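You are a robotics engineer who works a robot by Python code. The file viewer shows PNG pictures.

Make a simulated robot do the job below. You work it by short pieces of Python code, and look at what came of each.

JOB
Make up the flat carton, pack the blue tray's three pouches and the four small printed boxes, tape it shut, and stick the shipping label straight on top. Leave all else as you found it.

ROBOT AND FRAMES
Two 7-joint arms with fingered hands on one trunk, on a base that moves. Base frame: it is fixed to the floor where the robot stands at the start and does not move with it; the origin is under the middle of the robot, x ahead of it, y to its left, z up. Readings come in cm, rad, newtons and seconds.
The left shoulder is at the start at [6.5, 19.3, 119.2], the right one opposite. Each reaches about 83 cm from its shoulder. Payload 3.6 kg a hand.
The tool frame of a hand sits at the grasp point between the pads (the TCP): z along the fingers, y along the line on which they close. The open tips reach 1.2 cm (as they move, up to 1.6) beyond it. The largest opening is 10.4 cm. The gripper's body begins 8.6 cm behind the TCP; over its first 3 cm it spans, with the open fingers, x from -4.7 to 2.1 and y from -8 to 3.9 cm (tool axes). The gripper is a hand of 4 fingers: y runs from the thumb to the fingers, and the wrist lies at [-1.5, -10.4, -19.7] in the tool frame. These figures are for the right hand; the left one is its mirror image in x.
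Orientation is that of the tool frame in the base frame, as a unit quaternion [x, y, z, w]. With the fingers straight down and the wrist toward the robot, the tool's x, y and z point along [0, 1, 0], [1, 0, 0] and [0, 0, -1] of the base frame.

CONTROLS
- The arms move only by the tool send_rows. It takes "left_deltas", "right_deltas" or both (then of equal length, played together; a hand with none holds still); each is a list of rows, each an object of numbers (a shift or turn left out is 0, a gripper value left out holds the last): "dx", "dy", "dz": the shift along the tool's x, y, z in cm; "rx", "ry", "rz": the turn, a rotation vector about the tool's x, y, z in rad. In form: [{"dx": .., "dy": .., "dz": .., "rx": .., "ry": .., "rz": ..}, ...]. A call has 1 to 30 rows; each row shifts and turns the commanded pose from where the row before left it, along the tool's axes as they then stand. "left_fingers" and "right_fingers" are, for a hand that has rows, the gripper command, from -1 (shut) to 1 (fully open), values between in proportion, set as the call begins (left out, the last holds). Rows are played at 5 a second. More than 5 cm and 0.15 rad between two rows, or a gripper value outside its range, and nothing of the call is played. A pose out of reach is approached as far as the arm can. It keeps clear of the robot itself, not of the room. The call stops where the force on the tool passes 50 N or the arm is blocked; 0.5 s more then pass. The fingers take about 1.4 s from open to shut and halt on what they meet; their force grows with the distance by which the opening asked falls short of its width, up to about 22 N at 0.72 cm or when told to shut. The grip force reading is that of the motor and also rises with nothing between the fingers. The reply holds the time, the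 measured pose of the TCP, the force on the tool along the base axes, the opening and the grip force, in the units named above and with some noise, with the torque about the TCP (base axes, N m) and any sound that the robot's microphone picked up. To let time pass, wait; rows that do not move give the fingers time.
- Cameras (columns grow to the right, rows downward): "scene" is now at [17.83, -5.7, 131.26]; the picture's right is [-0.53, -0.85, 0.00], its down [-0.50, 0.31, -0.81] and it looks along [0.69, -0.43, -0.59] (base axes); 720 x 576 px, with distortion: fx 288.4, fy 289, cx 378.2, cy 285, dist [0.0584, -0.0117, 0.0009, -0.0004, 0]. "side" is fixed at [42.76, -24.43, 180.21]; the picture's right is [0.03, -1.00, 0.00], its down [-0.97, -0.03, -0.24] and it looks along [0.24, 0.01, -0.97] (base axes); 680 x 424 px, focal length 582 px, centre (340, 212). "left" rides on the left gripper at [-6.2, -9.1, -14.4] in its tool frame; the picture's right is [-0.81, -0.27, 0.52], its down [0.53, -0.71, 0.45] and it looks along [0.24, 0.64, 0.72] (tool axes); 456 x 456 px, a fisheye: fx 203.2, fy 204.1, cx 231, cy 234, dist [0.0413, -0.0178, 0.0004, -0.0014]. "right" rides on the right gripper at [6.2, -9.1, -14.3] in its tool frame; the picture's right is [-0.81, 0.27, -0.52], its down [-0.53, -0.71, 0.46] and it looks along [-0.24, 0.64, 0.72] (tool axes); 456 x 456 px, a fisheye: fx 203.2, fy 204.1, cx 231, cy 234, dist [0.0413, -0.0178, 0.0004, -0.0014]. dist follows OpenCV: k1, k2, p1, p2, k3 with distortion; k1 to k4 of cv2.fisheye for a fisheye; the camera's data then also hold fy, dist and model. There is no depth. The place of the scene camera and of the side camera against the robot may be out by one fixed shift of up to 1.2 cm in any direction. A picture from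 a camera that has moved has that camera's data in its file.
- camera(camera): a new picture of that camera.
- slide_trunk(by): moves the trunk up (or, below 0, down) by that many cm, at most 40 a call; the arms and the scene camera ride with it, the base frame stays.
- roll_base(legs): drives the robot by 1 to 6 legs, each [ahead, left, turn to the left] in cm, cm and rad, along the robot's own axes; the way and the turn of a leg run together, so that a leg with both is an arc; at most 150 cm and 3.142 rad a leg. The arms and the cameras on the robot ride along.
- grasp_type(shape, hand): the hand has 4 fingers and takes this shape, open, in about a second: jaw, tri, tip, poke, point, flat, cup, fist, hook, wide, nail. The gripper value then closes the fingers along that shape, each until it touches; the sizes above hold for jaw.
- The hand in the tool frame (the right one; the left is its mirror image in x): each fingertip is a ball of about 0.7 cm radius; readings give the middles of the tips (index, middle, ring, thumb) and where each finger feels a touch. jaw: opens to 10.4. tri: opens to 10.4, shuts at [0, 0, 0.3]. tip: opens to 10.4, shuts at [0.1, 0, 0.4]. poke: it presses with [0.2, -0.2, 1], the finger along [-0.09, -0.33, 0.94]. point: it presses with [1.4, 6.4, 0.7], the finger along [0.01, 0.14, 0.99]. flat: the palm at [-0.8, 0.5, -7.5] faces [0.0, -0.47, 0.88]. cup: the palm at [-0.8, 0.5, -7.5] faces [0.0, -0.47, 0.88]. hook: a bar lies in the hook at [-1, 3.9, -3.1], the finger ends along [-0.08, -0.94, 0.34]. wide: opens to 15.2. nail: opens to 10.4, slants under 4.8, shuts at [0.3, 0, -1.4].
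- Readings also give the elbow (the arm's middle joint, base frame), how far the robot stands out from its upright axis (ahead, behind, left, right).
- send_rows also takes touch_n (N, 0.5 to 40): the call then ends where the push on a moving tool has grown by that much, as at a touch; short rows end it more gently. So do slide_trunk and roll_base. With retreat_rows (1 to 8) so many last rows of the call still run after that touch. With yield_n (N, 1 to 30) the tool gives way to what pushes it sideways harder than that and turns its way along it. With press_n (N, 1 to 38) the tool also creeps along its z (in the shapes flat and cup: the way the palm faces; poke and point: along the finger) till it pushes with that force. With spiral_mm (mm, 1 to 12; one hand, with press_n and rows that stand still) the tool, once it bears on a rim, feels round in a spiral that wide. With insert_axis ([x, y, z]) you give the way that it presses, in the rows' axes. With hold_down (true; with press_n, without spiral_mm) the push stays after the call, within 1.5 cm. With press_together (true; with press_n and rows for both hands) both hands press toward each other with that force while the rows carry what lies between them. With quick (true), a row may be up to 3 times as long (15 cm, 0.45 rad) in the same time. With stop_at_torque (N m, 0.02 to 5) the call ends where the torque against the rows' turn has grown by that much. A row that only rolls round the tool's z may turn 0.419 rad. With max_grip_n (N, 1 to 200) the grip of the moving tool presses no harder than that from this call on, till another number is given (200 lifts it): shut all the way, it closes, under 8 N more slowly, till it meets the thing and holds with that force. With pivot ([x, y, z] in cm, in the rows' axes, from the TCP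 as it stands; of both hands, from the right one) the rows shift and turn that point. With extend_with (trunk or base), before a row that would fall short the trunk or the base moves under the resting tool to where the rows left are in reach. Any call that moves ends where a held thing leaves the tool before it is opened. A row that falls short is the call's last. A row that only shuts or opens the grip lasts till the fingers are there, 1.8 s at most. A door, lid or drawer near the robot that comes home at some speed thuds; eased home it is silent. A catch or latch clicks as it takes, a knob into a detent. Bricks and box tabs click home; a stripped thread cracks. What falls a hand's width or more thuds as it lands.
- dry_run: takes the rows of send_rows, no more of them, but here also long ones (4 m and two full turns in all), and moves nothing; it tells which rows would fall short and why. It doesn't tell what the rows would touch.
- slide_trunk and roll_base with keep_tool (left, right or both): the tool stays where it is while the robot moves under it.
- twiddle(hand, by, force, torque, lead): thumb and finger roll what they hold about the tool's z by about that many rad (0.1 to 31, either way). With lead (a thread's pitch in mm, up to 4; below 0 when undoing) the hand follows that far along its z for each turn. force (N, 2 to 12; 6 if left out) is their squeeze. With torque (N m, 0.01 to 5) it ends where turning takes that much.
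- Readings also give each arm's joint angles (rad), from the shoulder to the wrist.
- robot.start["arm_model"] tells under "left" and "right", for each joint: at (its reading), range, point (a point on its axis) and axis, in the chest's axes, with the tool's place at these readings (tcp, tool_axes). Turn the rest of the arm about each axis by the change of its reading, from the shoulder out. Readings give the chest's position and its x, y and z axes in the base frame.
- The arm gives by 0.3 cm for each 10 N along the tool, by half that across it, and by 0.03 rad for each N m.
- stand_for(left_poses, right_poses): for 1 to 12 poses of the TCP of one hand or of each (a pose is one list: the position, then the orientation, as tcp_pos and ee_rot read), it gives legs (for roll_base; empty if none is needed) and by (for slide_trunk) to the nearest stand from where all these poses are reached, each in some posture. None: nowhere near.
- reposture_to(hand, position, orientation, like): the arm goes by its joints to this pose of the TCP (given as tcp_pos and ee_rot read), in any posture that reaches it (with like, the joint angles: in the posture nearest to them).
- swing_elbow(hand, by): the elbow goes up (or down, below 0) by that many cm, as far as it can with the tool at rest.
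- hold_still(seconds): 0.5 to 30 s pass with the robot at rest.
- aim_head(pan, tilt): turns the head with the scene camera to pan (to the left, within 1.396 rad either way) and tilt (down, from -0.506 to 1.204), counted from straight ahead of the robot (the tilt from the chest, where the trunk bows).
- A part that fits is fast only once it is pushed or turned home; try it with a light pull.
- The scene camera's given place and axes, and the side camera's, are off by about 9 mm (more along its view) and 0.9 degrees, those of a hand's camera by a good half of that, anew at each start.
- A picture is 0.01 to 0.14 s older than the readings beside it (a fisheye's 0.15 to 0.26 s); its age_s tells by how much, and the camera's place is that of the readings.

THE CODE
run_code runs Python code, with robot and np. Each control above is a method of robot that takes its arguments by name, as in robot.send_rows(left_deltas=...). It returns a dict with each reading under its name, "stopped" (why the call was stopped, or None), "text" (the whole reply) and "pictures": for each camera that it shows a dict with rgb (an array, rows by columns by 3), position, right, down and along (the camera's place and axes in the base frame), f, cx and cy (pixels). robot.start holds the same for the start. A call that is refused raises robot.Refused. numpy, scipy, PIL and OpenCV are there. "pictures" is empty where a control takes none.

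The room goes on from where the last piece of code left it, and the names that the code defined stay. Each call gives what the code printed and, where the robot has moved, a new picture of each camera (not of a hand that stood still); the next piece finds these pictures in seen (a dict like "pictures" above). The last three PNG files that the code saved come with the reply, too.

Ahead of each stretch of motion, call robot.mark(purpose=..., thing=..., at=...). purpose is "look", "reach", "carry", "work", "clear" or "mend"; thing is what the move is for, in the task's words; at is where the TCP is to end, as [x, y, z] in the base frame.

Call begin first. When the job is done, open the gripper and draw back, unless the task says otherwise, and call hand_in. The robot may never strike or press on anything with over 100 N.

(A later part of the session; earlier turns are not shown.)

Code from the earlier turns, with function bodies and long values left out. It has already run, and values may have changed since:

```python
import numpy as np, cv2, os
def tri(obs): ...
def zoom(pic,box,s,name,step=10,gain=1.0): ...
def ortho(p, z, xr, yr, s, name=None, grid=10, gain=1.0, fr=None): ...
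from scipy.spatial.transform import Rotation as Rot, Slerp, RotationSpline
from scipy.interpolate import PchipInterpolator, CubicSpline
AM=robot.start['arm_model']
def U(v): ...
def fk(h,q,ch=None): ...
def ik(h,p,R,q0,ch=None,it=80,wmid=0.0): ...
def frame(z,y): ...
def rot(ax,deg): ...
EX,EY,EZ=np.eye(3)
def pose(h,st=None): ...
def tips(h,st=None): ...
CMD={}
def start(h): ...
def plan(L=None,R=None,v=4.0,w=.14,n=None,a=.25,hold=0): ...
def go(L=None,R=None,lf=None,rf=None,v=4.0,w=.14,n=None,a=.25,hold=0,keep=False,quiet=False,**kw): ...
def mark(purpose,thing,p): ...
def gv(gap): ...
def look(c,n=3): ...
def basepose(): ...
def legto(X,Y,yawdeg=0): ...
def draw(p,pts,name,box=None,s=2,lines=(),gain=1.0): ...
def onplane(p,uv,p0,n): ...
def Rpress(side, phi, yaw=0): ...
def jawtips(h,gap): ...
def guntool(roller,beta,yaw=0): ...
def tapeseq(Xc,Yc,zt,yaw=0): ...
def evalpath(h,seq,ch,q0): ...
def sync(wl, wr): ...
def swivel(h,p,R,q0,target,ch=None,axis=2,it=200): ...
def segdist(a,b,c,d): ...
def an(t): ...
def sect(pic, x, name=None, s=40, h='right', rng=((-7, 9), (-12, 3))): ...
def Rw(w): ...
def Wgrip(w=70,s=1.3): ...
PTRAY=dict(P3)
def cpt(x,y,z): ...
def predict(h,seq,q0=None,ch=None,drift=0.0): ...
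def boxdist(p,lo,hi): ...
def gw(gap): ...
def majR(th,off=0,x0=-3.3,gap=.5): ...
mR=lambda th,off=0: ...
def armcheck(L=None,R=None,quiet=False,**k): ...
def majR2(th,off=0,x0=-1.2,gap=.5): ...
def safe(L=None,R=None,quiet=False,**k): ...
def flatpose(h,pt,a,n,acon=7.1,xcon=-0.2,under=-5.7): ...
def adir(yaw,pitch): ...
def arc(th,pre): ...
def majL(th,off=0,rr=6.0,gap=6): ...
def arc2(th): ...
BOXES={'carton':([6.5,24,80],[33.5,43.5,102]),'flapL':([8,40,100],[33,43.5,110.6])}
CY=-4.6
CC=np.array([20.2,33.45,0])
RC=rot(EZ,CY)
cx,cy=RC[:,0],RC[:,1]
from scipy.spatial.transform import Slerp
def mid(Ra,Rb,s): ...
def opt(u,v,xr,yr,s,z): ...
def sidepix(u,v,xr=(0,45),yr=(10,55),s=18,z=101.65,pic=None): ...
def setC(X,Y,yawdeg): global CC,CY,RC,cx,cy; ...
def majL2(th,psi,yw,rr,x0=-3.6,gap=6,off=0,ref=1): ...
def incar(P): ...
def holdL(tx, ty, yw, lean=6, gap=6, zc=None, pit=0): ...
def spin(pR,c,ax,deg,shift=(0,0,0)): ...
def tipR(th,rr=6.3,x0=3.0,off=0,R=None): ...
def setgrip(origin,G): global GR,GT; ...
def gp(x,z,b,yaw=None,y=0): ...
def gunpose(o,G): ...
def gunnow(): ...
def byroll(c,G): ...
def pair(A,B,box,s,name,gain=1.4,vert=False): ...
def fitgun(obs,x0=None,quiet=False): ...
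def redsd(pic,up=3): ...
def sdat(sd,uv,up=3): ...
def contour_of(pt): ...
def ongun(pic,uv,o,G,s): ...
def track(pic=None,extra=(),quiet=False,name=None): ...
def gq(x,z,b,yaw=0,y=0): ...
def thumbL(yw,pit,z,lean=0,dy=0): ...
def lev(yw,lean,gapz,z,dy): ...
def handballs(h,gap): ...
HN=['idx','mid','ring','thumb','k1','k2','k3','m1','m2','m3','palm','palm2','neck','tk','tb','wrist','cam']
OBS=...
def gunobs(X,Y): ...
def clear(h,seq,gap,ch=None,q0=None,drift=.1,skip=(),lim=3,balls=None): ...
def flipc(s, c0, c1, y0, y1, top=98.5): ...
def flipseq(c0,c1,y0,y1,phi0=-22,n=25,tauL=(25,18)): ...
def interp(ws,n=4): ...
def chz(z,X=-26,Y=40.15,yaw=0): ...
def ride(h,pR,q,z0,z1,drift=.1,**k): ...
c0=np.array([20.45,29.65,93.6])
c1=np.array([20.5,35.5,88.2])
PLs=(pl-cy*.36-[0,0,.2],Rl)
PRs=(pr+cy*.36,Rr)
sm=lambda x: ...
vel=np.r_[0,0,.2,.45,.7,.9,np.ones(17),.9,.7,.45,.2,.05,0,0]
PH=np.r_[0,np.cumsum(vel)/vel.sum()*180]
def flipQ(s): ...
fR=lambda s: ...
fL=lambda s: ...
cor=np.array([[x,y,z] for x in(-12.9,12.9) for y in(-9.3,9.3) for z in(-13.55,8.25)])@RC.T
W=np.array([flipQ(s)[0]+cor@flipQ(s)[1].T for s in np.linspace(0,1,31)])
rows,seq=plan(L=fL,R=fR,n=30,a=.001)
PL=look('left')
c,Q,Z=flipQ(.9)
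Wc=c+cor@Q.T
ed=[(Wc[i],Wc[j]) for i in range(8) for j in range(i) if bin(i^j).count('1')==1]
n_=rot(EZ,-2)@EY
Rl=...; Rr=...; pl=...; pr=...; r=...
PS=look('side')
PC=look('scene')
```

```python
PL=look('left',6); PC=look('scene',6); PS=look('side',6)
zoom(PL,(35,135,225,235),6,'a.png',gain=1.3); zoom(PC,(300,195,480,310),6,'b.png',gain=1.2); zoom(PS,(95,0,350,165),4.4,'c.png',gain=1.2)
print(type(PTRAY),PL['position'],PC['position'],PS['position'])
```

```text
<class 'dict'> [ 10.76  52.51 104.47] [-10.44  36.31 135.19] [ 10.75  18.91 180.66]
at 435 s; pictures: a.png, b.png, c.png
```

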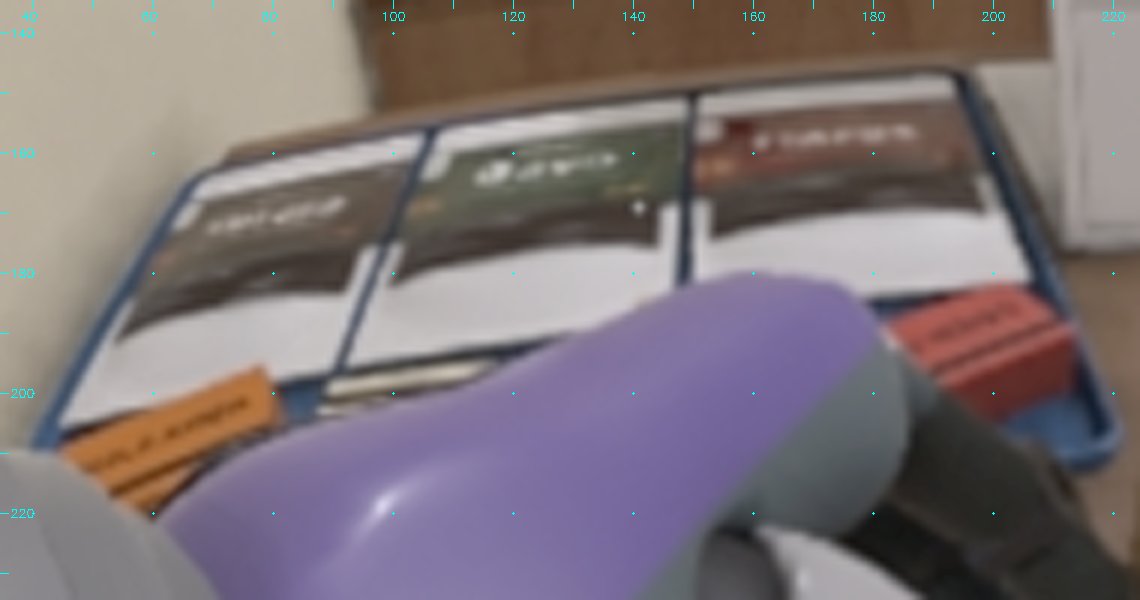

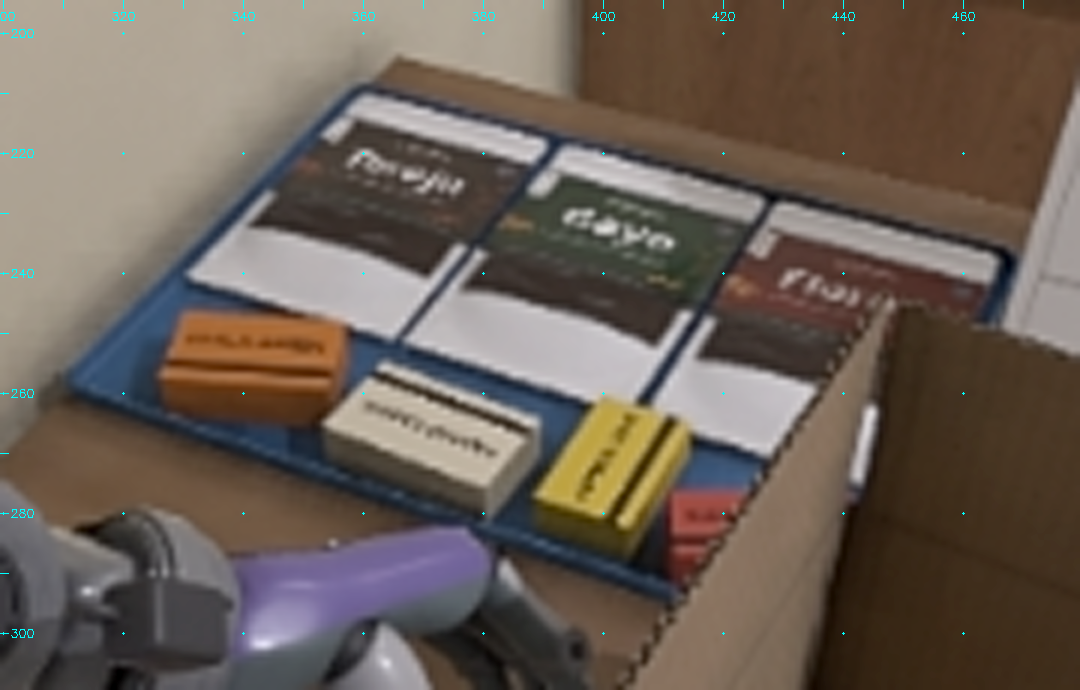

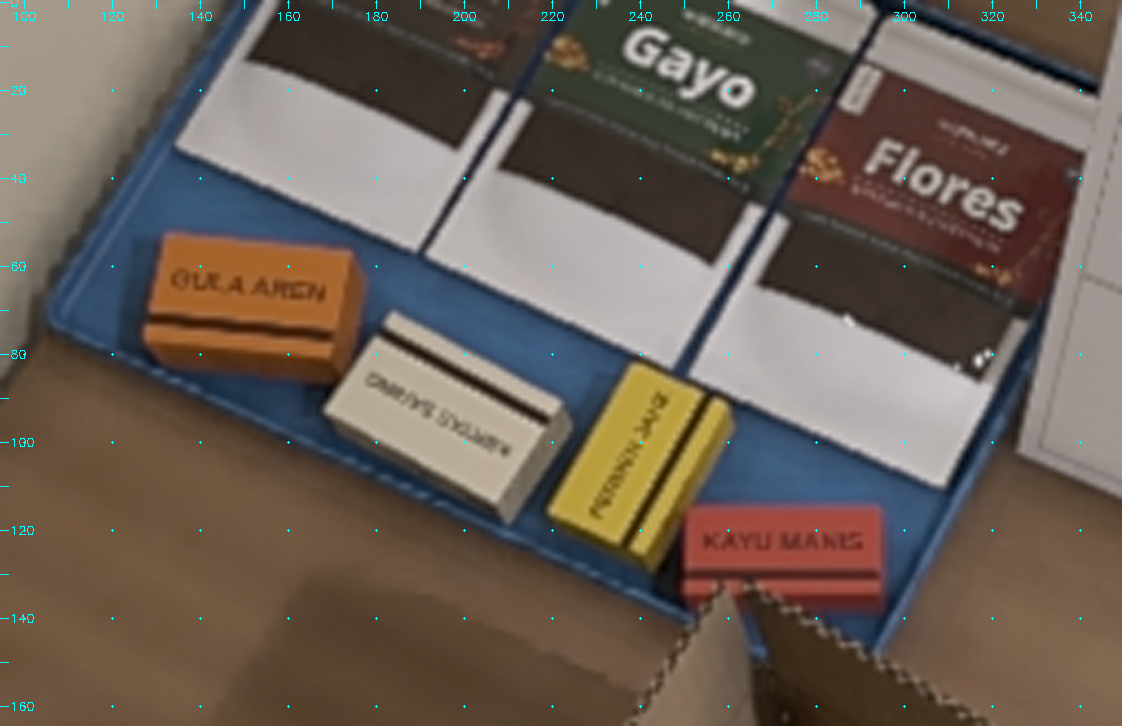

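```python
F={'Gayo NL':[(191,57.5),(367,252),(92.5,195.5)],'Toraja NL':[(134.5,33),(330.5,240),(45,205.5)],'Flores NR':[(309.5,110.5),None,(206.5,181.5)],
'win NL':[(207.5,38),(374,243.5),(99.5,181.5)],'win NR':[(256.5,60),(410,252),(144.5,176)],'Flores FL':[(295.5,2),(429,228),(150.5,150.3)],'Gayo FL':[None,(393.5,218.3),(107.5,156)],'Toraja FL':[None,(360,210),(69.5,163.5)],'Flores FR':[None,(466.5,236.5),(193,146.5)],
'tray NL':[(105.5,70),(311,258),None],'tray FL':[None,(360,208.3),(67,162.5)],'tray FR':[None,(469,236),(196,145.5)],
'orange FL':[(131.5,53),(330,246.3),(45.5,208.5)],'orange FR':[(174,56),(356.5,247.7),(78,195.5)],'orange NL':[(127,74),(326,255),None],'orange NR':[(170,78),(353.5,257),None],
'cream FL':[(183,70),(363,254.5),(89,198)],'cream FR':[(222,91.5),(389.5,264.5),None],'cream NR':[(208,115),(380.5,275.5),None],'cream NL':[(168,93.5),(353.3,264.7),None],
'yel FL':[(237.5,81.5),(399.5,260.5),None],'yel FR':[(259,90),(414.5,264.7),None],'yel NL':[(219,115.5),(388.5,277),None],'yel NR':[(240.5,125.5),(405,282.5),None],
'red FL':[(250.3,114.5),(411.5,276.3),(182.5,188)],'red FR':[(294.8,114.5),None,(204.5,181.7)],'red NR':[(295,135),None,(213,188.5)],'red NL':[(250,135),(411,287.5),None]}
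F3={}
for k,v in F.items():
    X_,e_=tri([(p,uv) for p,uv in zip((PS,PC,PL),v) if uv]); F3[k]=X_; print(k,X_,e_)
# profile of the window's near edge on the plane X=const
for uv in [(99.5,181.5),(105,178.5),(112,176.3),(122,175.3),(132,174.8),(140,175.3),(144.5,176)]: print(onplane(PL,uv,[F3['win NL'][0],0,0],EX))
```

```text
Gayo NL [48.02 69.17 80.87] [0.05, 0.26, 0.22]
Toraja NL [47.84 81.73 80.91] [0.25, 0.51, 0.26]
Flores NR [48.16 43.97 80.89] [0.04, 0.04]
win NL [52.79 68.65 81.03] [0.41, 0.78, 0.39]
win NR [52.93 57.62 81.17] [0.07, 0.33, 0.27]
Flores FL [67.1  56.67 81.27] [0.07, 0.26, 0.19]
Gayo FL [67.91 69.62 80.88] [0.2, 0.2]
Toraja FL [67.6  82.23 80.9 ] [0.36, 0.36]
Flores FR [66.62 44.58 81.87] [0.36, 0.36]
tray NL [38.7  82.73 80.61] [0.2, 0.2]
tray FL [68.38 83.02 81.04] [0.04, 0.04]
tray FR [66.41 43.82 82.31] [0.46, 0.46]
orange FL [43.22 78.57 83.01] [0.1, 0.41, 0.34]
orange FR [46.26 71.51 82.66] [0.25, 0.46, 0.21]
orange NL [38.89 77.04 83.59] [0.35, 0.35]
orange NR [41.77 69.8  83.3 ] [0.46, 0.46]
cream FL [44.46 68.44 82.71] [0.17, 0.34, 0.17]
cream FR [43.77 59.88 82.91] [0.28, 0.28]
cream NR [38.53 59.93 83.16] [0.39, 0.39]
cream NL [38.93 68.38 83.36] [0.31, 0.31]
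yel FL [46.9  58.33 82.56] [0.2, 0.2]
yel FR [47.17 53.98 82.49] [0.19, 0.19]
yel NL [39.48 58.18 82.62] [0.27, 0.27]
yel NR [39.46 53.6  82.7 ] [0.16, 0.16]
red FL [40.39 51.36 85.29] [0.96, 1.1, 1.49]
red FR [45.43 45.26 82.78] [0.33, 0.33]
red NR [42.15 43.83 82.9 ] [0.15, 0.15]
red NL [38.72 51.47 82.38] [0.33, 0.33]
[52.79 68.25 81.19]
[52.79 66.74 81.73]
[52.79 64.97 82.01]
[52.79 62.6  81.9 ]
[52.79 60.29 81.69]
[52.79 58.49 81.3 ]
[52.79 57.49 80.98]
at 435 s; pictures: none, as the robot has not moved
```

```python
setC(20.85,35.45,-3.6); OBS.pop('carton',None); OBS['tray']=([38,43,80],[69,82.5,81.2])
def handballs(h,gap,wide=False):
    g=gap; f=min(g/10.4,1.46); t=jawtips('right',min(g,10.4))
    if g>10.4: t=t+np.array([[0,1,-.5]]*3+[[0,-1,-.5]])*(g-10.4)/2*np.array([1,1,1.1])
    ky=np.interp(g,[0,10.4,15.2],[3.3,6.4,8.4]); ty=np.interp(g,[0,10.4,15.2],[-3.2,-5.8,-8.2])
    B_=[(*q,.72) for q in t]+[(x,ky,-3.3,1.0) for x in (.6,-1.1,-2.9)]+[(x,2.7,-8.0,1.2) for x in (.7,-1.2,-3.4)]+[(-1.3,.3,-10,3.2),(-1.3,-3,-13,3.3),(-1.5,-6.5,-16,3.4),(.3,ty,-3,1.0),(.5,-5.0-f*.8,-8,1.8),(-1.5,-10.4,-19.7,4.4),(6.2,-9.1,-14.3,2.2)]
    B_=np.array(B_,float)
    if h=='left': B_[:,0]*=-1
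    return B_
def flapdist(c,top=101.8):
    q=(c-CC)@RC; return min(boxdist(q,np.array(lo),np.array(hi)) for lo,hi in [([-12.8,8.85,80],[12.8,9.3,top]),([-12.8,-9.3,80],[12.8,-8.85,top]),([12.35,-9,80],[12.9,9,top]),([-12.9,-9,80],[-12.35,9,top])])
def armballs(sh,el,wr):
    u=U(el-wr); v=U(sh-el)
    return [('fneck',wr+u*5,3.8),('fore',wr+u*11.5,6.4),('fore2',wr+u*20,4.5),('elbow',el,5.8),('upper',el+v*10,4.8),('upper2',el+v*20,4.8)]
def clr(h,seq,gap,ch=None,q0=None,drift=.1,skip=(),lim=2,flaps=True,quiet=False,top=101.8):
    hb=handballs(h,gap); best={}; pr_=predict(h,seq,q0=q0,ch=ch,drift=drift); rg=np.array(AM[h]['range'])
    for i,((p,R),(q,sh,el,wr,err)) in enumerate(zip(seq,pr_)):
        for nm,c,rad in [(n_,p+R@b[:3],b[3]) for n_,b in zip(HN,hb)]+armballs(sh,el,wr):
            ds={b:boxdist(c,np.array(lo,float),np.array(hi,float)) for b,(lo,hi) in OBS.items() if b not in skip}
            if flaps: ds['carton:'+('hand' if nm in HN else 'arm')]=flapdist(c,top)
            for b,v in ds.items():
                if v-rad<best.get(b,(99,))[0]: best[b]=(round(float(v-rad),1),nm,i)
    qs=np.array([x[0] for x in pr_]); mar=np.minimum(qs-rg[:,0],rg[:,1]-qs).min(0); err=max(x[4] for x in pr_)
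    if not quiet: print(h,'err %.2f'%err,'marg',mar.min().round(2),mar.argmin()+1,{b:v for b,v in best.items() if v[0]<(9 if b=='wall' else lim)},'elbow',pr_[-1][2].round())
    return pr_,best,err,mar
def Rdown(yaw,gam=0,lean=0): return rot(EZ,yaw)@rot(EX,-lean)@rot(EY,gam)@frame(-EZ,EX)
BX={'orange':(42.3,73.9,20,4.4,8.2),'cream':(41.2,63.85,-3,5.3,8.5),'yellow':(42.65,55.5,-90,4.5,7.8),'red':(41.6,48.0,26,4.2,7.85)}
print(Rdown(0,20,17)@[1.5,-10.4,-19.7],Rdown(0,20,17)@[-6.2,-9.1,-14.4])
setC(20.8,30.5,0)
KP={'orange':(np.array([42.3,73.9,82.6]),Rdown(20,6,0)),'cream':(np.array([41.2,63.85,82.6]),Rdown(-3,6,0)),'red':(np.array([41.6,48,82.6]),Rdown(26,6,15)),'yellow':(np.array([42.65,55.5,82.6]),Rdown(-90,6,10)),
'gayoDrag':(np.array([52,63,83.]),Rdown(-70,0,0)),'gayo':(np.array([44.5,63,81.3]),Rdown(-90)),'torDrag':(np.array([54,73,83.]),Rdown(-10,-10,0)),
'FL':(cpt(4.3,4.3,83.2),Rdown(0,20,-3)),'NR':(cpt(-3.6,-4.3,83.2),Rdown(0,20,17)),'FR':(cpt(4.3,-4.3,83.2),Rdown(0,20,17)),'NL':(cpt(-3.6,4.3,83.2),Rdown(0,20,-3)),'pouch':(cpt(-1,0,86.5),Rdown(-90,18))}
for X,Y,yaw,z in [(-16,35,-10,130),(-16,35,-20,126),(-16,36,-20,120),(-14,33,-15,122),(-18,38,-25,124)]:
    ch=chz(z,X,Y,yaw); sh=fk('left',np.zeros(7),ch)[2][1]
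    print(X,Y,yaw,z,sh.round(),{k:round(float(np.linalg.norm(p+R@[1.5,-10.4,-19.7]-sh))) for k,(p,R) in KP.items()})
setC(20.85,35.45,-3.6)
```

```text
[-3.04  7.89 20.67] [-3.63 -1.06 17.73]
-16 35 -10 130 [-11.  54. 130.] {'orange': 55, 'cream': 52, 'red': 50, 'yellow': 65, 'gayoDrag': 69, 'gayo': 66, 'torDrag': 63, 'FL': 45, 'NR': 41, 'FR': 46, 'NL': 39, 'pouch': 43}
-16 35 -20 126 [ -6.  52. 125.] {'orange': 50, 'cream': 47, 'red': 44, 'yellow': 59, 'gayoDrag': 64, 'gayo': 61, 'torDrag': 58, 'FL': 38, 'NR': 34, 'FR': 39, 'NL': 33, 'pouch': 36}
-16 36 -20 120 [ -4.  52. 119.] {'orange': 46, 'cream': 42, 'red': 39, 'yellow': 55, 'gayoDrag': 60, 'gayo': 57, 'torDrag': 54, 'FL': 34, 'NR': 29, 'FR': 35, 'NL': 28, 'pouch': 32}
-14 33 -15 122 [ -4.  50. 121.] {'orange': 47, 'cream': 44, 'red': 40, 'yellow': 56, 'gayoDrag': 61, 'gayo': 59, 'torDrag': 56, 'FL': 34, 'NR': 30, 'FR': 35, 'NL': 28, 'pouch': 32}
-18 38 -25 124 [ -6.  54. 123.] {'orange': 48, 'cream': 45, 'red': 43, 'yellow': 58, 'gayoDrag': 62, 'gayo': 60, 'torDrag': 57, 'FL': 38, 'NR': 34, 'FR': 39, 'NL': 32, 'pouch': 36}
at 435 s; pictures: none, as the robot has not moved
```

```python
setC(20.8,30.5,0)
def curve(ws,step=3.0,wstep=.13):
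    ps=np.array([w[0] for w in ws]); Rs=Rot.from_matrix(np.array([w[1] for w in ws]))
    d=np.r_[0,np.cumsum([max(np.linalg.norm(ps[i+1]-ps[i])/step,(Rs[i].inv()*Rs[i+1]).magnitude()/wstep,1e-2) for i in range(len(ws)-1)])]
    fp=PchipInterpolator(d,ps); fr=Slerp(d,Rs); return [(fp(t),fr(t).as_matrix()) for t in np.linspace(0,d[-1],int(d[-1])+2)[1:]]
def cycle(pk,pl): 
    up=lambda w,z:(np.r_[w[0][:2],z],w[1])
    return [pk,up(pk,90),(np.r_[pk[0][:2]*.55+pl[0][:2]*.45,107],mid(pk[1],pl[1],.6)),up(pl,103),pl]
KP['yellow']=(np.array([42.65,55.5,82.6]),Rdown(-90,6,-15))
for X,Y,yaw,z in [(-16,35,-20,130),(-16,33,-20,126),(-18,32,-25,130)]:
  ch=chz(z,X,Y,yaw); print('---',X,Y,yaw,z)
  for ez in (None,114,120):
    w=KP['NL']; q=ik('left',*w,np.array([.9,.5,-.9,2.,.3,-1.3,1.3]),ch)[0]
    q=predict('left',[w]*100,q0=q,ch=ch,drift=.3)[-1][0]
    if ez: q=swivel('left',*w,q,ez,ch)[0]
    print(' elbow',ez,fk('left',q,ch)[2][3].round(),q)
    for a,b in [('orange','FL'),('cream','NR')]:
        cy_=cycle(KP[a],KP[b]); s1=curve([w]+cy_[::-1][1:]); x=clr('left',s1,6.5,ch,q,quiet=True,skip=('tray','table'))[0]
        print('   ',a,b,end=' '); clr('left',s1+curve(cy_),6.5,ch,q,skip=('tray','table'),lim=3)
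setC(20.85,35.45,-3.6)
```

```text
--- -16 35 -20 130
 elbow None [ 10.  64. 106.] [ 0.65  0.64 -1.11  2.03  0.37 -1.65  1.46]
    orange FL left err 0.05 marg 0.03 6 {'wall': (-2.8, 'elbow', 33), 'carton:hand': (0.3, 'm3', 52), 'carton:arm': (0.8, 'fneck', 52)} elbow [ 16.  63. 112.]
    cream NR left err 0.00 marg 0.09 6 {'wall': (-2.1, 'elbow', 33), 'carton:hand': (1.3, 'cam', 53), 'carton:arm': (-1.1, 'fneck', 53)} elbow [ 12.  63. 107.]
 elbow 114 [ 18.  63. 114.] [ 1.13  0.71 -1.69  2.03  0.6  -1.45  1.83]
    orange FL left err 0.01 marg 0.22 6 {'wall': (-2.8, 'elbow', 33), 'carton:hand': (0.3, 'm3', 52), 'carton:arm': (1.2, 'fneck', 52)} elbow [ 18.  62. 114.]
    cream NR left err 0.00 marg 0.15 4 {'wall': (-2.2, 'elbow', 33), 'carton:hand': (1.3, 'cam', 53), 'carton:arm': (-0.6, 'fneck', 53)} elbow [ 15.  62. 110.]
 elbow 120 [ 22.  59. 120.] [ 1.46  0.63 -2.08  2.03  0.71 -1.28  2.06]
    orange FL left err 0.01 marg 0.28 6 {'wall': (-2.8, 'elbow', 33), 'carton:hand': (0.3, 'm3', 52), 'carton:arm': (1.4, 'fneck', 52)} elbow [ 19.  62. 115.]
    cream NR left err 0.00 marg 0.15 4 {'wall': (-2.2, 'elbow', 19), 'carton:hand': (1.3, 'cam', 53), 'carton:arm': (-0.4, 'fneck', 53)} elbow [ 16.  62. 111.]
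--- -16 33 -20 126
 elbow None [ 14.  64. 106.] [ 0.86  0.79 -1.21  2.22  0.49 -1.7   1.59]
    orange FL left err 0.02 marg 0.03 6 {'wall': (-1.5, 'elbow', 33), 'carton:hand': (0.3, 'm3', 52), 'carton:arm': (0.6, 'fneck', 52)} elbow [ 18.  63. 110.]
    cream NR left err 0.00 marg 0.04 4 {'wall': (-1.2, 'elbow', 19), 'carton:hand': (1.3, 'cam', 53), 'carton:arm': (-1.3, 'fneck', 53)} elbow [ 15.  63. 106.]
 elbow 114 [ 21.  62. 114.] [ 1.4   0.8  -1.83  2.22  0.66 -1.48  1.93]
    orange FL left err 0.00 marg 0.17 6 {'wall': (-1.6, 'elbow', 19), 'carton:hand': (0.3, 'm3', 52), 'carton:arm': (1.0, 'fneck', 52)} elbow [ 19.  63. 112.]
    cream NR left err 0.00 marg 0.04 4 {'wall': (-1.2, 'elbow', 19), 'carton:hand': (1.3, 'cam', 53), 'carton:arm': (-0.9, 'fneck', 53)} elbow [ 17.  62. 109.]
 elbow 120 [ 24.  58. 120.] [ 1.73  0.69 -2.21  2.22  0.74 -1.29  2.15]
    orange FL left err 0.00 marg 0.18 4 {'wall': (-1.6, 'elbow', 19), 'carton:hand': (0.3, 'm3', 52), 'carton:arm': (1.1, 'fneck', 52)} elbow [ 20.  63. 113.]
    cream NR left err 0.00 marg 0.04 4 {'wall': (-1.2, 'elbow', 19), 'carton:hand': (1.3, 'cam', 53), 'carton:arm': (-0.7, 'fneck', 53)} elbow [ 18.  62. 110.]
--- -18 32 -25 130
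 elbow None [ 10.  64. 108.] [ 0.56  0.81 -1.01  2.08  0.42 -1.57  1.48]
    orange FL left err 0.01 marg 0.08 6 {'wall': (0.7, 'elbow', 17), 'carton:hand': (0.3, 'm3', 52), 'carton:arm': (0.8, 'fneck', 52)} elbow [ 14.  62. 112.]
    cream NR left err 0.01 marg 0.09 4 {'wall': (1.0, 'elbow', 18), 'carton:hand': (1.3, 'cam', 53), 'carton:arm': (-1.0, 'fneck', 53)} elbow [ 10.  62. 108.]
 elbow 114 [ 15.  63. 114.] [ 0.96  0.9  -1.49  2.08  0.55 -1.43  1.73]
    orange FL left err 0.01 marg 0.23 6 {'wall': (0.6, 'elbow', 34), 'carton:hand': (0.3, 'm3', 52), 'carton:arm': (1.3, 'fneck', 52)} elbow [ 16.  62. 114.]
    cream NR left err 0.01 marg 0.09 4 {'wall': (0.8, 'elbow', 18), 'carton:hand': (1.3, 'cam', 53), 'carton:arm': (-0.5, 'fneck', 53)} elbow [ 13.  62. 111.]
 elbow 120 [ 20.  60. 120.] [ 1.38  0.85 -2.01  2.08  0.64 -1.26  1.98]
    orange FL left err 0.01 marg 0.27 4 {'wall': (0.5, 'elbow', 18), 'carton:hand': (0.3, 'm3', 52), 'carton:arm': (1.6, 'fneck', 52)} elbow [ 17.  62. 116.]
    cream NR left err 0.01 marg 0.09 4 {'wall': (0.7, 'elbow', 18), 'carton:hand': (1.3, 'cam', 53), 'carton:arm': (-0.2, 'fneck', 53)} elbow [ 15.  62. 113.]
at 435 s; pictures: none, as the robot has not moved
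```

```python
setC(20.2,28.5,0)
KP.update({'orange':(np.array([42.3,73.9,82.6]),Rdown(20,5,-8)),'yellow':(np.array([42.65,55.5,82.6]),Rdown(-90,5,-10)),'red':(np.array([41.6,48,82.6]),Rdown(26,5,15)),'cream':(np.array([41.2,63.85,82.6]),Rdown(-3,5,12)),
'FL':(cpt(4.3,4.1,85),Rdown(0,16,-6)),'NR':(cpt(-3.4,-4.2,85),Rdown(0,20,15)),'FR':(cpt(4.3,-4.2,85),Rdown(0,16,15)),'NL':(cpt(-3.4,4.1,85),Rdown(0,20,-6)),
'flores':(np.array([44.5,52,81.3]),Rdown(-87)),'pouch':(cpt(-2,0,86.5),Rdown(-90,17))})
def cycle(pk,pl): 
    up=lambda w,z:(np.r_[w[0][:2],z],w[1])
    return [pk,up(pk,88),(np.r_[pk[0][:2]*.5+pl[0][:2]*.5+[0,3],106],mid(pk[1],pl[1],.6)),up(pl,102.5),pl]
for X,Y,yaw,z in [(-20,33,-45,125),(-21,32,-45,128),(-18,28,-25,126),(-22,36,-60,126)]:
  ch=chz(z,X,Y,yaw); print('---',X,Y,yaw,z,fk('left',np.zeros(7),ch)[2][1].round())
  w=KP['NL']; q=ik('left',*w,np.array([.9,.5,-.9,2.,.3,-1.3,1.3]),ch)[0]
  q=predict('left',[w]*100,q0=q,ch=ch,drift=.3)[-1][0]; print(' elbow',fk('left',q,ch)[2][3].round(),q)
  for a,b,g in [('orange','FL',6),('cream','NR',6.7),('red','FR',6),('yellow','NL',6),('flores','pouch',13.2)]:
        cy_=cycle(KP[a],KP[b]); s1=curve([w]+cy_[::-1][1:])
        print('   ',a,b,end=' '); clr('left',s1+curve(cy_),g,ch,q,skip=('tray','table'),lim=2.5)
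setC(20.85,35.45,-3.6)
```

```text
--- -20 33 -45 125 [ -3.  44. 124.]
 elbow [ 21.  59. 112.] [ 0.66  1.2  -0.96  2.41  0.63 -1.66  1.89]
    orange FL left err 1.46 marg 0.03 4 {'wall': (3.8, 'k3', 24), 'carton:hand': (0.4, 'ring', 7), 'carton:arm': (2.3, 'fneck', 51)} elbow [ 20.  60. 112.]
    cream NR left err 12.17 marg 0.03 4 {'wall': (4.5, 'elbow', 21), 'carton:hand': (0.8, 'cam', 52), 'carton:arm': (1.4, 'fore', 52)} elbow [ 20.  59. 111.]
    red FR left err 0.01 marg 0.05 4 {'wall': (8.4, 'elbow', 29), 'carton:hand': (0.7, 'cam', 42), 'carton:arm': (1.3, 'fneck', 42)} elbow [ 21.  60. 112.]
    yellow NL left err 10.15 marg 0.03 4 {'wall': (5.2, 'elbow', 29), 'carton:hand': (0.6, 'ring', 7)} elbow [ 22.  59. 113.]
    flores pouch left err 4.29 marg 0.03 4 {'wall': (7.4, 'elbow', 19), 'carton:hand': (-0.4, 'k1', 48)} elbow [ 20.  61. 113.]
--- -21 32 -45 128 [ -5.  44. 127.]
 elbow [ 18.  60. 114.] [ 0.48  1.16 -0.89  2.29  0.58 -1.57  1.8 ]
    orange FL left err 0.01 marg 0.1 4 {'wall': (3.8, 'k3', 24), 'carton:hand': (0.4, 'ring', 7)} elbow [ 18.  60. 114.]
    cream NR left err 14.68 marg 0.03 2 {'wall': (6.0, 'elbow', 21), 'carton:hand': (0.8, 'cam', 52)} elbow [ 25.  38. 133.]
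    red FR left err 0.01 marg 0.13 4 {'carton:hand': (0.7, 'cam', 42), 'carton:arm': (1.5, 'fneck', 42)} elbow [ 18.  59. 113.]
    yellow NL left err 27.73 marg 0.03 2 {'wall': (7.2, 'elbow', 16), 'carton:hand': (0.6, 'ring', 7)} elbow [ 25.  39. 134.]
    flores pouch left err 0.04 marg 0.05 4 {'wall': (8.6, 'elbow', 19), 'carton:hand': (-0.4, 'k1', 48)} elbow [ 18.  61. 115.]
--- -18 28 -25 126 [ -6.  44. 125.]
 elbow [ 15.  61. 109.] [ 0.89  0.96 -1.21  2.31  0.58 -1.69  1.65]
    orange FL left err 0.02 marg 0.03 6 {'wall': (3.8, 'k3', 24), 'carton:hand': (0.4, 'ring', 7), 'carton:arm': (2.1, 'fneck', 51)} elbow [ 16.  60. 111.]
    cream NR left err 4.15 marg 0.03 4 {'wall': (4.0, 'elbow', 17), 'carton:hand': (0.8, 'cam', 52), 'carton:arm': (0.8, 'fore', 52)} elbow [ 14.  60. 108.]
    red FR left err 0.00 marg 0.16 4 {'wall': (6.6, 'elbow', 15), 'carton:hand': (0.7, 'cam', 42), 'carton:arm': (0.7, 'fore', 42)} elbow [ 15.  60. 109.]
    yellow NL left err 3.98 marg 0.03 4 {'wall': (4.6, 'elbow', 13), 'carton:hand': (0.6, 'ring', 7)} elbow [ 17.  60. 112.]
    flores pouch left err 0.01 marg 0.07 4 {'wall': (7.6, 'elbow', 19), 'carton:hand': (-0.4, 'k1', 48)} elbow [ 16.  61. 112.]
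--- -22 36 -60 126 [ -3.  42. 125.]
 elbow [ 24.  56. 119.] [ 0.23  1.43 -0.68  2.4   0.66 -1.45  2.09]
    orange FL left err 2.38 marg 0.03 2 {'wall': (3.8, 'k3', 24), 'carton:hand': (0.4, 'ring', 7)} elbow [ 25.  56. 122.]
    cream NR left err 15.04 marg 0.03 2 {'wall': (5.1, 'elbow', 31), 'carton:hand': (0.8, 'cam', 52)} elbow [ 25.  54. 120.]
    red FR left err 0.01 marg 0.04 4 {'carton:hand': (0.7, 'cam', 42)} elbow [ 25.  55. 121.]
    yellow NL left err 14.10 marg 0.03 4 {'wall': (6.5, 'elbow', 28), 'carton:hand': (0.6, 'ring', 7)} elbow [ 25.  55. 120.]
    flores pouch left err 25.49 marg 0.03 3 {'wall': (7.3, 'elbow', 40), 'carton:hand': (-0.4, 'k1', 48)} elbow [ 24.  57. 124.]
at 435 s; pictures: none, as the robot has not moved
```

```python
setC(20.2,28.5,0)
for X,Y,yaw,z in [(-25,32,-40,127),(-25,33,-40,129),(-24,30,-30,127),(-26,35,-50,128)]:
  ch=chz(z,X,Y,yaw); sh=fk('left',np.zeros(7),ch)[2][1]; print('---',X,Y,yaw,z,sh.round(),{k:round(float(np.linalg.norm(p+R@[1.5,-10.4,-19.7]-sh))) for k,(p,R) in KP.items() if k in BX})
  w=KP['NL']; q=ik('left',*w,np.array([.6,1,-.9,2.,.5,-1.5,1.6]),ch)[0]
  q=predict('left',[w]*100,q0=q,ch=ch,drift=.3)[-1][0]; print(' elbow',fk('left',q,ch)[2][3].round(),q)
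  for a,b,g in [('orange','FL',6),('cream','NR',6.7),('red','FR',6),('yellow','NL',6),('flores','pouch',13.2)]:
        cy_=cycle(KP[a],KP[b])
        if a=='flores': cy_=[(cy_[0][0]+[0,0,11],cy_[0][1]),(cy_[0][0]+[-3,0,17],cy_[0][1])]+cy_[2:]
        s1=curve([w]+cy_[::-1][1:])
        print('   ',a,b,end=' '); x=clr('left',s1+curve(cy_),g,ch,q,skip=('tray','table'),lim=2.5)
  sh=fk('left',np.zeros(7),chz(z-11,X,Y,yaw))[2][1]; print('    pouch dist',np.linalg.norm(KP['flores'][0]+KP['flores'][1]@[1.5,-10.4,-19.7]-sh))
setC(20.85,35.45,-3.6)
```

```text
--- -25 32 -40 127 [-10.  45. 126.] {'orange': 56, 'cream': 55, 'red': 48, 'yellow': 59}
 elbow [ 14.  60. 113.] [ 0.75  1.13 -1.02  2.17  0.67 -1.54  1.67]
    orange FL left err 0.01 marg 0.13 6 {'wall': (3.8, 'k3', 24), 'carton:hand': (0.4, 'ring', 7), 'carton:arm': (2.4, 'fneck', 51)} elbow [ 14.  59. 113.]
    cream NR left err 14.70 marg 0.03 2 {'wall': (5.6, 'elbow', 18), 'carton:hand': (0.8, 'cam', 52)} elbow [ 20.  42. 133.]
    red FR left err 0.01 marg 0.3 4 {'wall': (8.3, 'elbow', 13), 'carton:hand': (0.7, 'cam', 42), 'carton:arm': (1.3, 'fneck', 42)} elbow [ 14.  59. 112.]
    yellow NL left err 0.12 marg 0.03 6 {'wall': (6.3, 'elbow', 13), 'carton:hand': (0.6, 'ring', 7)} elbow [ 13.  60. 113.]
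    flores pouch left err 0.01 marg 0.21 4 {'wall': (8.7, 'elbow', 19), 'carton:hand': (-0.4, 'k1', 42)} elbow [ 14.  60. 114.]
    pouch dist 57.78086986293183
--- -25 33 -40 129 [-11.  46. 129.] {'orange': 57, 'cream': 56, 'red': 49, 'yellow': 60}
 elbow [ 13.  60. 113.] [ 0.7   1.05 -1.02  2.08  0.63 -1.53  1.64]
    orange FL left err 0.01 marg 0.15 6 {'wall': (3.8, 'k3', 24), 'carton:hand': (0.4, 'ring', 7)} elbow [ 14.  59. 114.]
    cream NR left err 13.40 marg 0.03 2 {'wall': (5.1, 'elbow', 18), 'carton:hand': (0.8, 'cam', 52)} elbow [ 20.  43. 133.]
    red FR left err 0.00 marg 0.36 4 {'wall': (7.7, 'elbow', 13), 'carton:hand': (0.7, 'cam', 42), 'carton:arm': (1.3, 'fneck', 42)} elbow [ 13.  59. 112.]
    yellow NL left err 0.10 marg 0.03 6 {'wall': (5.6, 'elbow', 13), 'carton:hand': (0.6, 'ring', 7)} elbow [ 12.  60. 113.]
    flores pouch left err 0.57 marg 0.16 4 {'wall': (8.1, 'elbow', 19), 'carton:hand': (-0.4, 'k1', 42)} elbow [ 14.  60. 115.]
    pouch dist 58.335718648703775
--- -24 30 -30 127 [-11.  45. 126.] {'orange': 57, 'cream': 56, 'red': 49, 'yellow': 60}
 elbow [ 12.  60. 112.] [ 0.91  1.   -1.16  2.12  0.66 -1.58  1.57]
    orange FL left err 0.01 marg 0.13 6 {'wall': (3.8, 'k3', 24), 'carton:hand': (0.4, 'ring', 7), 'carton:arm': (2.3, 'fneck', 51)} elbow [ 13.  59. 113.]
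    cream NR left err 0.01 marg 0.15 4 {'wall': (4.2, 'elbow', 16), 'carton:hand': (0.8, 'cam', 52), 'carton:arm': (1.1, 'fneck', 52)} elbow [ 10.  60. 110.]
    red FR left err 0.00 marg 0.34 6 {'wall': (8.0, 'elbow', 14), 'carton:hand': (0.7, 'cam', 42), 'carton:arm': (1.0, 'fore', 42)} elbow [ 12.  59. 111.]
    yellow NL left err 0.01 marg 0.03 6 {'wall': (5.6, 'elbow', 13), 'carton:hand': (0.6, 'ring', 7), 'carton:arm': (2.4, 'fneck', 45)} elbow [ 12.  60. 112.]
    flores pouch left err 1.22 marg 0.26 4 {'carton:hand': (-0.4, 'k1', 42)} elbow [ 12.  60. 113.]
    pouch dist 58.29882406936029
--- -26 35 -50 128 [ -9.  45. 127.] {'orange': 56, 'cream': 55, 'red': 48, 'yellow': 59}
 elbow [ 16.  59. 116.] [ 0.54  1.22 -0.87  2.16  0.68 -1.48  1.77]
    orange FL left err 0.01 marg 0.25 6 {'wall': (3.8, 'k3', 24), 'carton:hand': (0.4, 'ring', 7)} elbow [ 16.  59. 115.]
    cream NR left err 23.23 marg 0.03 3 {'wall': (5.9, 'elbow', 20), 'carton:hand': (0.8, 'cam', 52)} elbow [ 22.  48. 128.]
    red FR left err 0.01 marg 0.3 4 {'carton:hand': (0.7, 'cam', 42), 'carton:arm': (1.7, 'fneck', 42)} elbow [ 16.  59. 114.]
    yellow NL left err 28.51 marg 0.03 2 {'wall': (7.3, 'elbow', 15), 'carton:hand': (0.6, 'ring', 7)} elbow [ 21.  38. 133.]
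    flores pouch left err 0.01 marg 0.2 4 {'carton:hand': (-0.4, 'k1', 42)} elbow [ 17.  60. 119.]
    pouch dist 57.90628932441449
at 435 s; pictures: none, as the robot has not moved
```

```python
CMD.clear(); pr,Rr=pose('right'); pl,Rl=pose('left')
Rrest=Rdown(15,-28,0); prest=np.array([12.5,14,106.])
Rm=Rpress(-1,95,-2)
RW=[(pr+[0,-2.5,3],rot(EY,-12)@Rr),(np.array([18,15,99.]),rot(EX,-12)@Rm),(np.array([14.5,13.5,104.]),mid(rot(EX,-12)@Rm,Rrest,.55)),(prest,Rrest)]
RLp=rot(EZ,6)@rot(EX,50)@frame(-EY,EX); tb=jawtips('left',6)[[0,3]].mean(0)
push=lambda X,Y:(np.array([X,Y,87.8])-RLp@tb,RLp)
LW=[(pl,Rl),push(20.9,46.3),push(20.6,42.5),push(20.2,38.5)]
fl,fr=sync(LW,RW); rows,seq=plan(L=fl,R=fr,v=3.5,w=.14); print(len(seq['left']))
x=clr('right',seq['right'],7,lim=4); print([y[0].round(1).tolist() for y in x[0][::6]])
print([(round(a[0][1],1),b[0].round().tolist()) for a,b in zip(seq['left'],seq['right'])][::2])
print(safe(L=fl,R=fr,v=3.5,w=.14))
```

```text
33
right err 41.01 marg 0.03 4 {'roll': (3.3, 'm1', 0), 'roller': (2.2, 'cam', 0), 'carton:hand': (2.2, 'thumb', 0)} elbow [-21. -15. 139.]
[[1.0, 0.8, -0.9, 1.0, 2.4, -1.7, 2.5], [0.9, 1.1, -0.8, 1.5, 2.3, -1.5, 2.3], [0.7, 1.6, -0.7, 2.0, 2.1, -0.9, 1.9], [0.7, 1.8, -0.6, 2.3, 1.5, -0.8, 1.9], [0.8, 2.0, -0.8, 2.5, 0.6, -0.9, 2.0], [1.0, 2.2, -1.3, 2.5, -0.2, -0.8, 2.0]]
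[(np.float64(48.5), [20.0, 23.0, 91.0]), (np.float64(48.5), [20.0, 22.0, 93.0]), (np.float64(48.4), [20.0, 20.0, 95.0]), (np.float64(48.2), [20.0, 18.0, 96.0]), (np.float64(47.7), [19.0, 17.0, 97.0]), (np.float64(47.0), [18.0, 15.0, 98.0]), (np.float64(46.4), [18.0, 15.0, 100.0]), (np.float64(45.8), [17.0, 14.0, 101.0]), (np.float64(45.0), [16.0, 14.0, 102.0]), (np.float64(44.2), [15.0, 14.0, 103.0]), (np.float64(43.3), [15.0, 14.0, 104.0]), (np.float64(42.5), [14.0, 14.0, 104.0]), (np.float64(41.5), [14.0, 14.0, 105.0]), (np.float64(40.6), [13.0, 14.0, 105.0]), (np.float64(39.8), [13.0, 14.0, 106.0]), (np.float64(39.2), [13.0, 14.0, 106.0]), (np.float64(38.9), [13.0, 14.0, 106.0])]
left CLOSE {'wall': (7.9, 'elbow', 3), 'carton': (0.6, 'wrist', 32)} end elbow [[-18.0, 63.0, 98.0], [-17.0, 65.0, 100.0]] q [ 0.73  0.45 -0.78  1.77  0.67 -0.82  0.86]
right clear {} end elbow [[-20.0, -15.0, 140.0], [-22.0, -16.0, 137.0]] q [ 1.18  2.24 -1.47  2.48 -0.3  -0.8   1.84]
33 rows: right hand would fall short: row 21, 22, 23, 24, 25, 26, 27, 28, 29, 30 (row 21: joint 4 at its end (1 is at the shoulder); short by 0.8 cm and 0.175 rad; the last pose is in reach with the trunk moved by -30.0 cm; with extend_with the robot looks for a place from which the rows are in reach)
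left fingertips at the last pose, as now bent (base frame): [[62.0, -11.4, 88.1], [62.5, -10.2, 87.0], [62.9, -8.8, 86.1], [58.3, -9.6, 87.8]]
right fingertips at the last pose, as now bent (base frame): [[46.7, -29.6, 107.5], [46.4, -31.3, 107.5], [46.1, -32.8, 107.9], [39.2, -28.9, 103.6]]
False
at 435 s; pictures: scene, side
```

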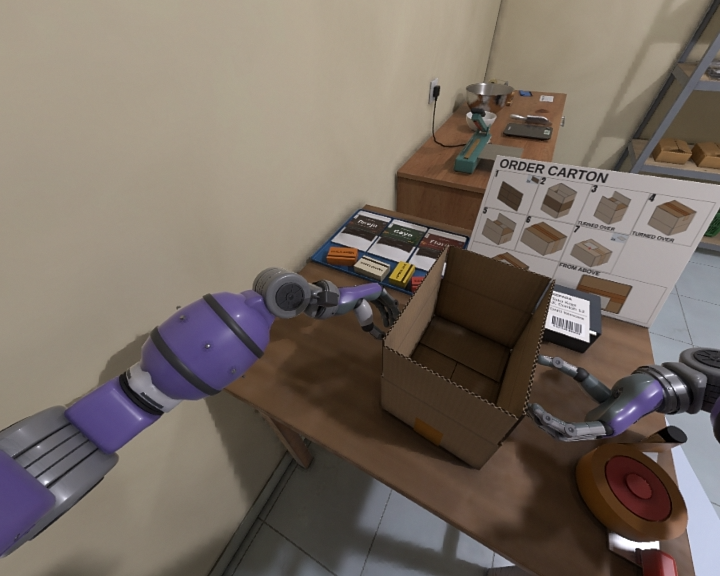

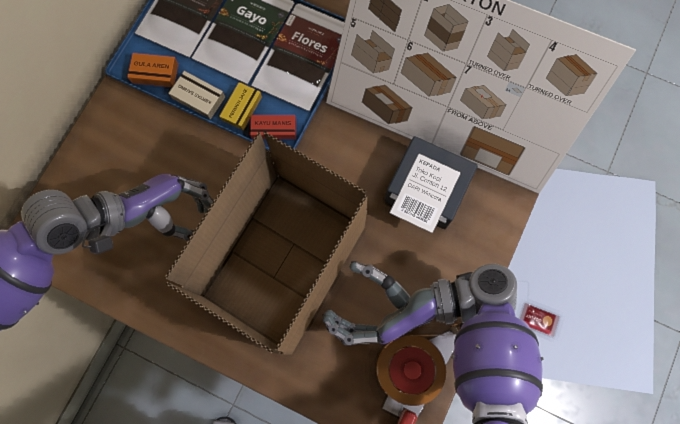

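```python
Rrest=rot(EZ,-20)@rot(EX,-25)@Rpress(-1,20); prest=np.array([19,11,101.])
RW=[(pr+[0,-2.5,3],rot(EY,-12)@Rr),(np.array([19.5,15,97.5]),rot(EX,-10)@Rpress(-1,110,-4)),(np.array([19,12,100.]),rot(EX,-20)@Rpress(-1,60,-12)),(prest,Rrest)]
fl,fr=sync(LW,RW); rows,seq=plan(L=fl,R=fr,v=3.5,w=.145,a=.15); print(len(seq['left']))
x=clr('right',seq['right'],7,lim=4); print([y[0].round(1).tolist() for y in x[0][::6]])
print([(round(a[0][1],1),b[0][1].round()) for a,b in zip(seq['left'],seq['right'])][::2])
BOXES['carton']=([7,19,80],[34,38,102])
if safe(L=fl,R=fr,v=3.5,w=.145,a=.15):
    mark('work','carton',LW[-1][0])
    r=go(L=fl,R=fr,v=3.5,w=.145,a=.15,lf=gv(6))
PS=look('side'); ortho(PS,101.8,(0,45),(10,55),18,'a.png',grid=5,gain=1.3)
```

```text
20
right err 0.01 marg 0.03 7 {'roll': (3.4, 'm1', 0), 'roller': (2.4, 'cam', 0), 'carton:hand': (2.4, 'thumb', 0)} elbow [-15. -18. 126.]
[[1.0, 0.8, -0.9, 1.0, 2.4, -1.7, 2.5], [0.8, 1.3, -0.8, 1.7, 2.2, -1.3, 2.2], [0.6, 1.8, -0.8, 2.1, 1.9, -0.4, 1.9], [1.6, 1.9, -1.9, 2.3, -0.0, -0.3, 3.0]]
[(np.float64(48.5), np.float64(23.0)), (np.float64(48.5), np.float64(20.0)), (np.float64(48.0), np.float64(18.0)), (np.float64(47.2), np.float64(16.0)), (np.float64(46.4), np.float64(14.0)), (np.float64(45.3), np.float64(13.0)), (np.float64(44.1), np.float64(13.0)), (np.float64(42.7), np.float64(12.0)), (np.float64(41.0), np.float64(11.0)), (np.float64(39.3), np.float64(11.0))]
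left clear {'wall': (7.9, 'elbow', 1), 'carton': (8.6, 'wrist', 19)} end elbow [[-18.0, 63.0, 98.0], [-17.0, 64.0, 99.0]] q [ 0.71  0.43 -0.75  1.77  0.67 -0.84  0.83]
right clear {} end elbow [[-15.0, -18.0, 126.0], [-16.0, -18.0, 125.0]] q [ 1.78  1.87 -2.07  2.35 -0.03 -0.31  2.89]
t 440.0 stopped: None
  > left joints allow a turn about the tool's z of: [0.524, -2.967]
  > right joints allow a turn about the tool's z of: [2.793, -0.349]
  > stops so far: 2
left p [20.33 38.8  87.92] z [ 0.07 -0.64 -0.77] y [ 0.99  0.11 -0.  ] F [-0.27  0.1  -0.2 ] M [0. 0. 0.] gap 5.89 grip 0.1
    q [ 0.67  0.38 -0.67  1.77  0.67 -0.89  0.76] elbow [-17.9   62.79  98.08]
right p [ 19.09  10.85 100.97] z [ 0.31  0.85 -0.42] y [ 0.83 -0.46 -0.31] F [ 1.45 -0.98  1.  ] M [0.04 0.01 0.01] gap 6.85 grip 0.0
    q [ 1.82  1.88 -2.11  2.35  0.01 -0.31  2.84] elbow [-15.77 -18.62 124.37]
    err left [ 0.13 -0.12  0.09] 0.3 rows 20
    err right [ 0.09 -0.15 -0.03] 0.3 rows 20
at 440 s; pictures: scene, right, left, side, a.png
```

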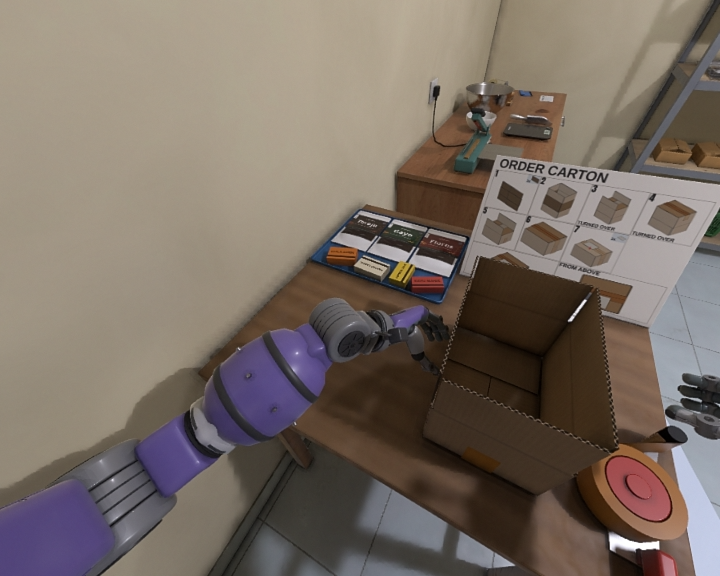

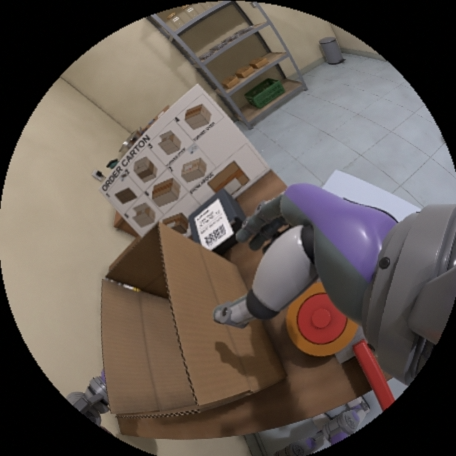

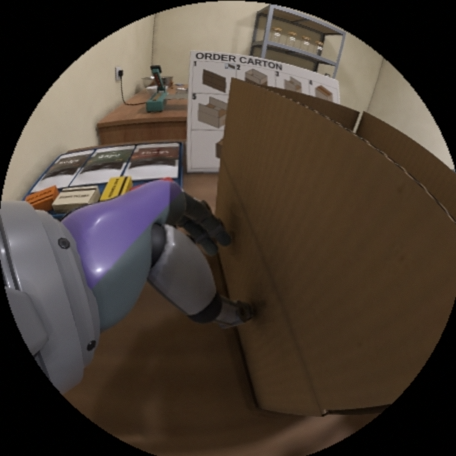

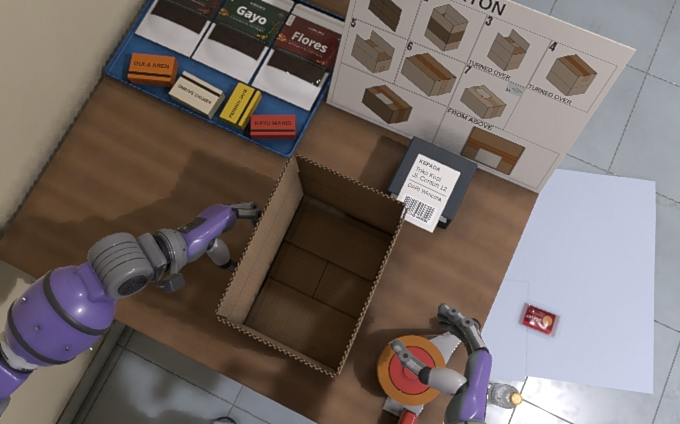

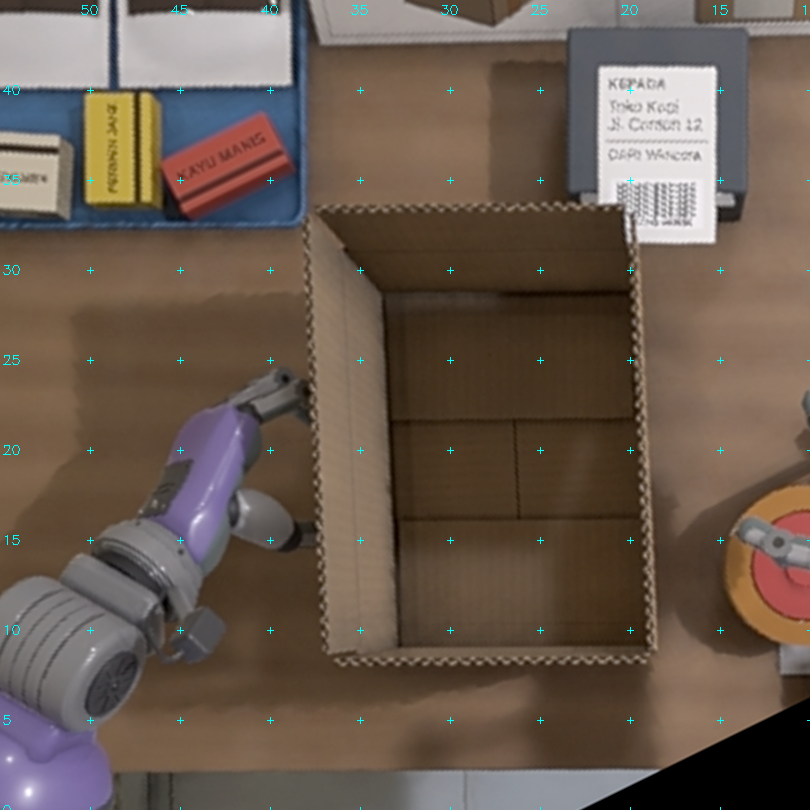

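```python
setC(20.6,28.35,2.3)
pl,Rl=start('left'); PW=(np.array([33,49,91.]),Rdown(20,-8,18))
LW=[(pl+[.5,2.5,.7],Rl),PW]
rows,seq=plan(L=LW,v=3.5); x=clr('left',seq['left'],6.5,lim=3)[0]; q=x[-1][0]; print(safe(L=LW,v=3.5))
b0=basepose(); 
for dr in (0,.3):
  qq=q.copy(); out=[]
  for s in np.linspace(0,1,21)[1:]:
    ch=chz(126,b0[0][0]+(-25-b0[0][0])*s,b0[0][1]+(32-b0[0][1])*s,15.4-53.4*s)
    y=clr('left',[PW],6.5,ch,qq,drift=dr,quiet=True); qq=y[0][0][0]; out.append((y[0][0][2].round().tolist(),y[1]['carton:arm'][0]))
  print(out[::3],qq)
print(legto(-25,32,-38))
```

```text
left err 0.00 marg 0.64 2 {'carton:hand': (1.1, 'idx', 0)} elbow [ -8.  61. 103.]
left clear {'carton': (8.5, 'wrist', 7)} end elbow [[-9.0, 60.0, 102.0], [-8.0, 61.0, 103.0]] q [ 1.01  0.26 -0.74  1.46  0.23 -1.08  0.96]
True
[([-8.0, 61.0, 102.0], 12.0), ([-7.0, 63.0, 102.0], 12.7), ([-6.0, 65.0, 102.0], 13.1), ([-5.0, 67.0, 103.0], 13.4), ([-4.0, 69.0, 105.0], 13.9), ([-3.0, 71.0, 107.0], 14.3), ([-3.0, 71.0, 109.0], 14.4)] [-0.4   0.88  0.48  2.14  0.26 -1.08  1.49]
[([-8.0, 61.0, 103.0], 12.1), ([-7.0, 64.0, 102.0], 12.8), ([-6.0, 66.0, 103.0], 13.2), ([-5.0, 68.0, 104.0], 13.6), ([-4.0, 70.0, 106.0], 14.0), ([-3.0, 71.0, 108.0], 14.4), ([-3.0, 71.0, 109.0], 14.4)] [-0.38  0.85  0.48  2.14  0.26 -1.09  1.46]
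[0.57, 2.01, -0.9321]
at 440 s; pictures: scene, side
```

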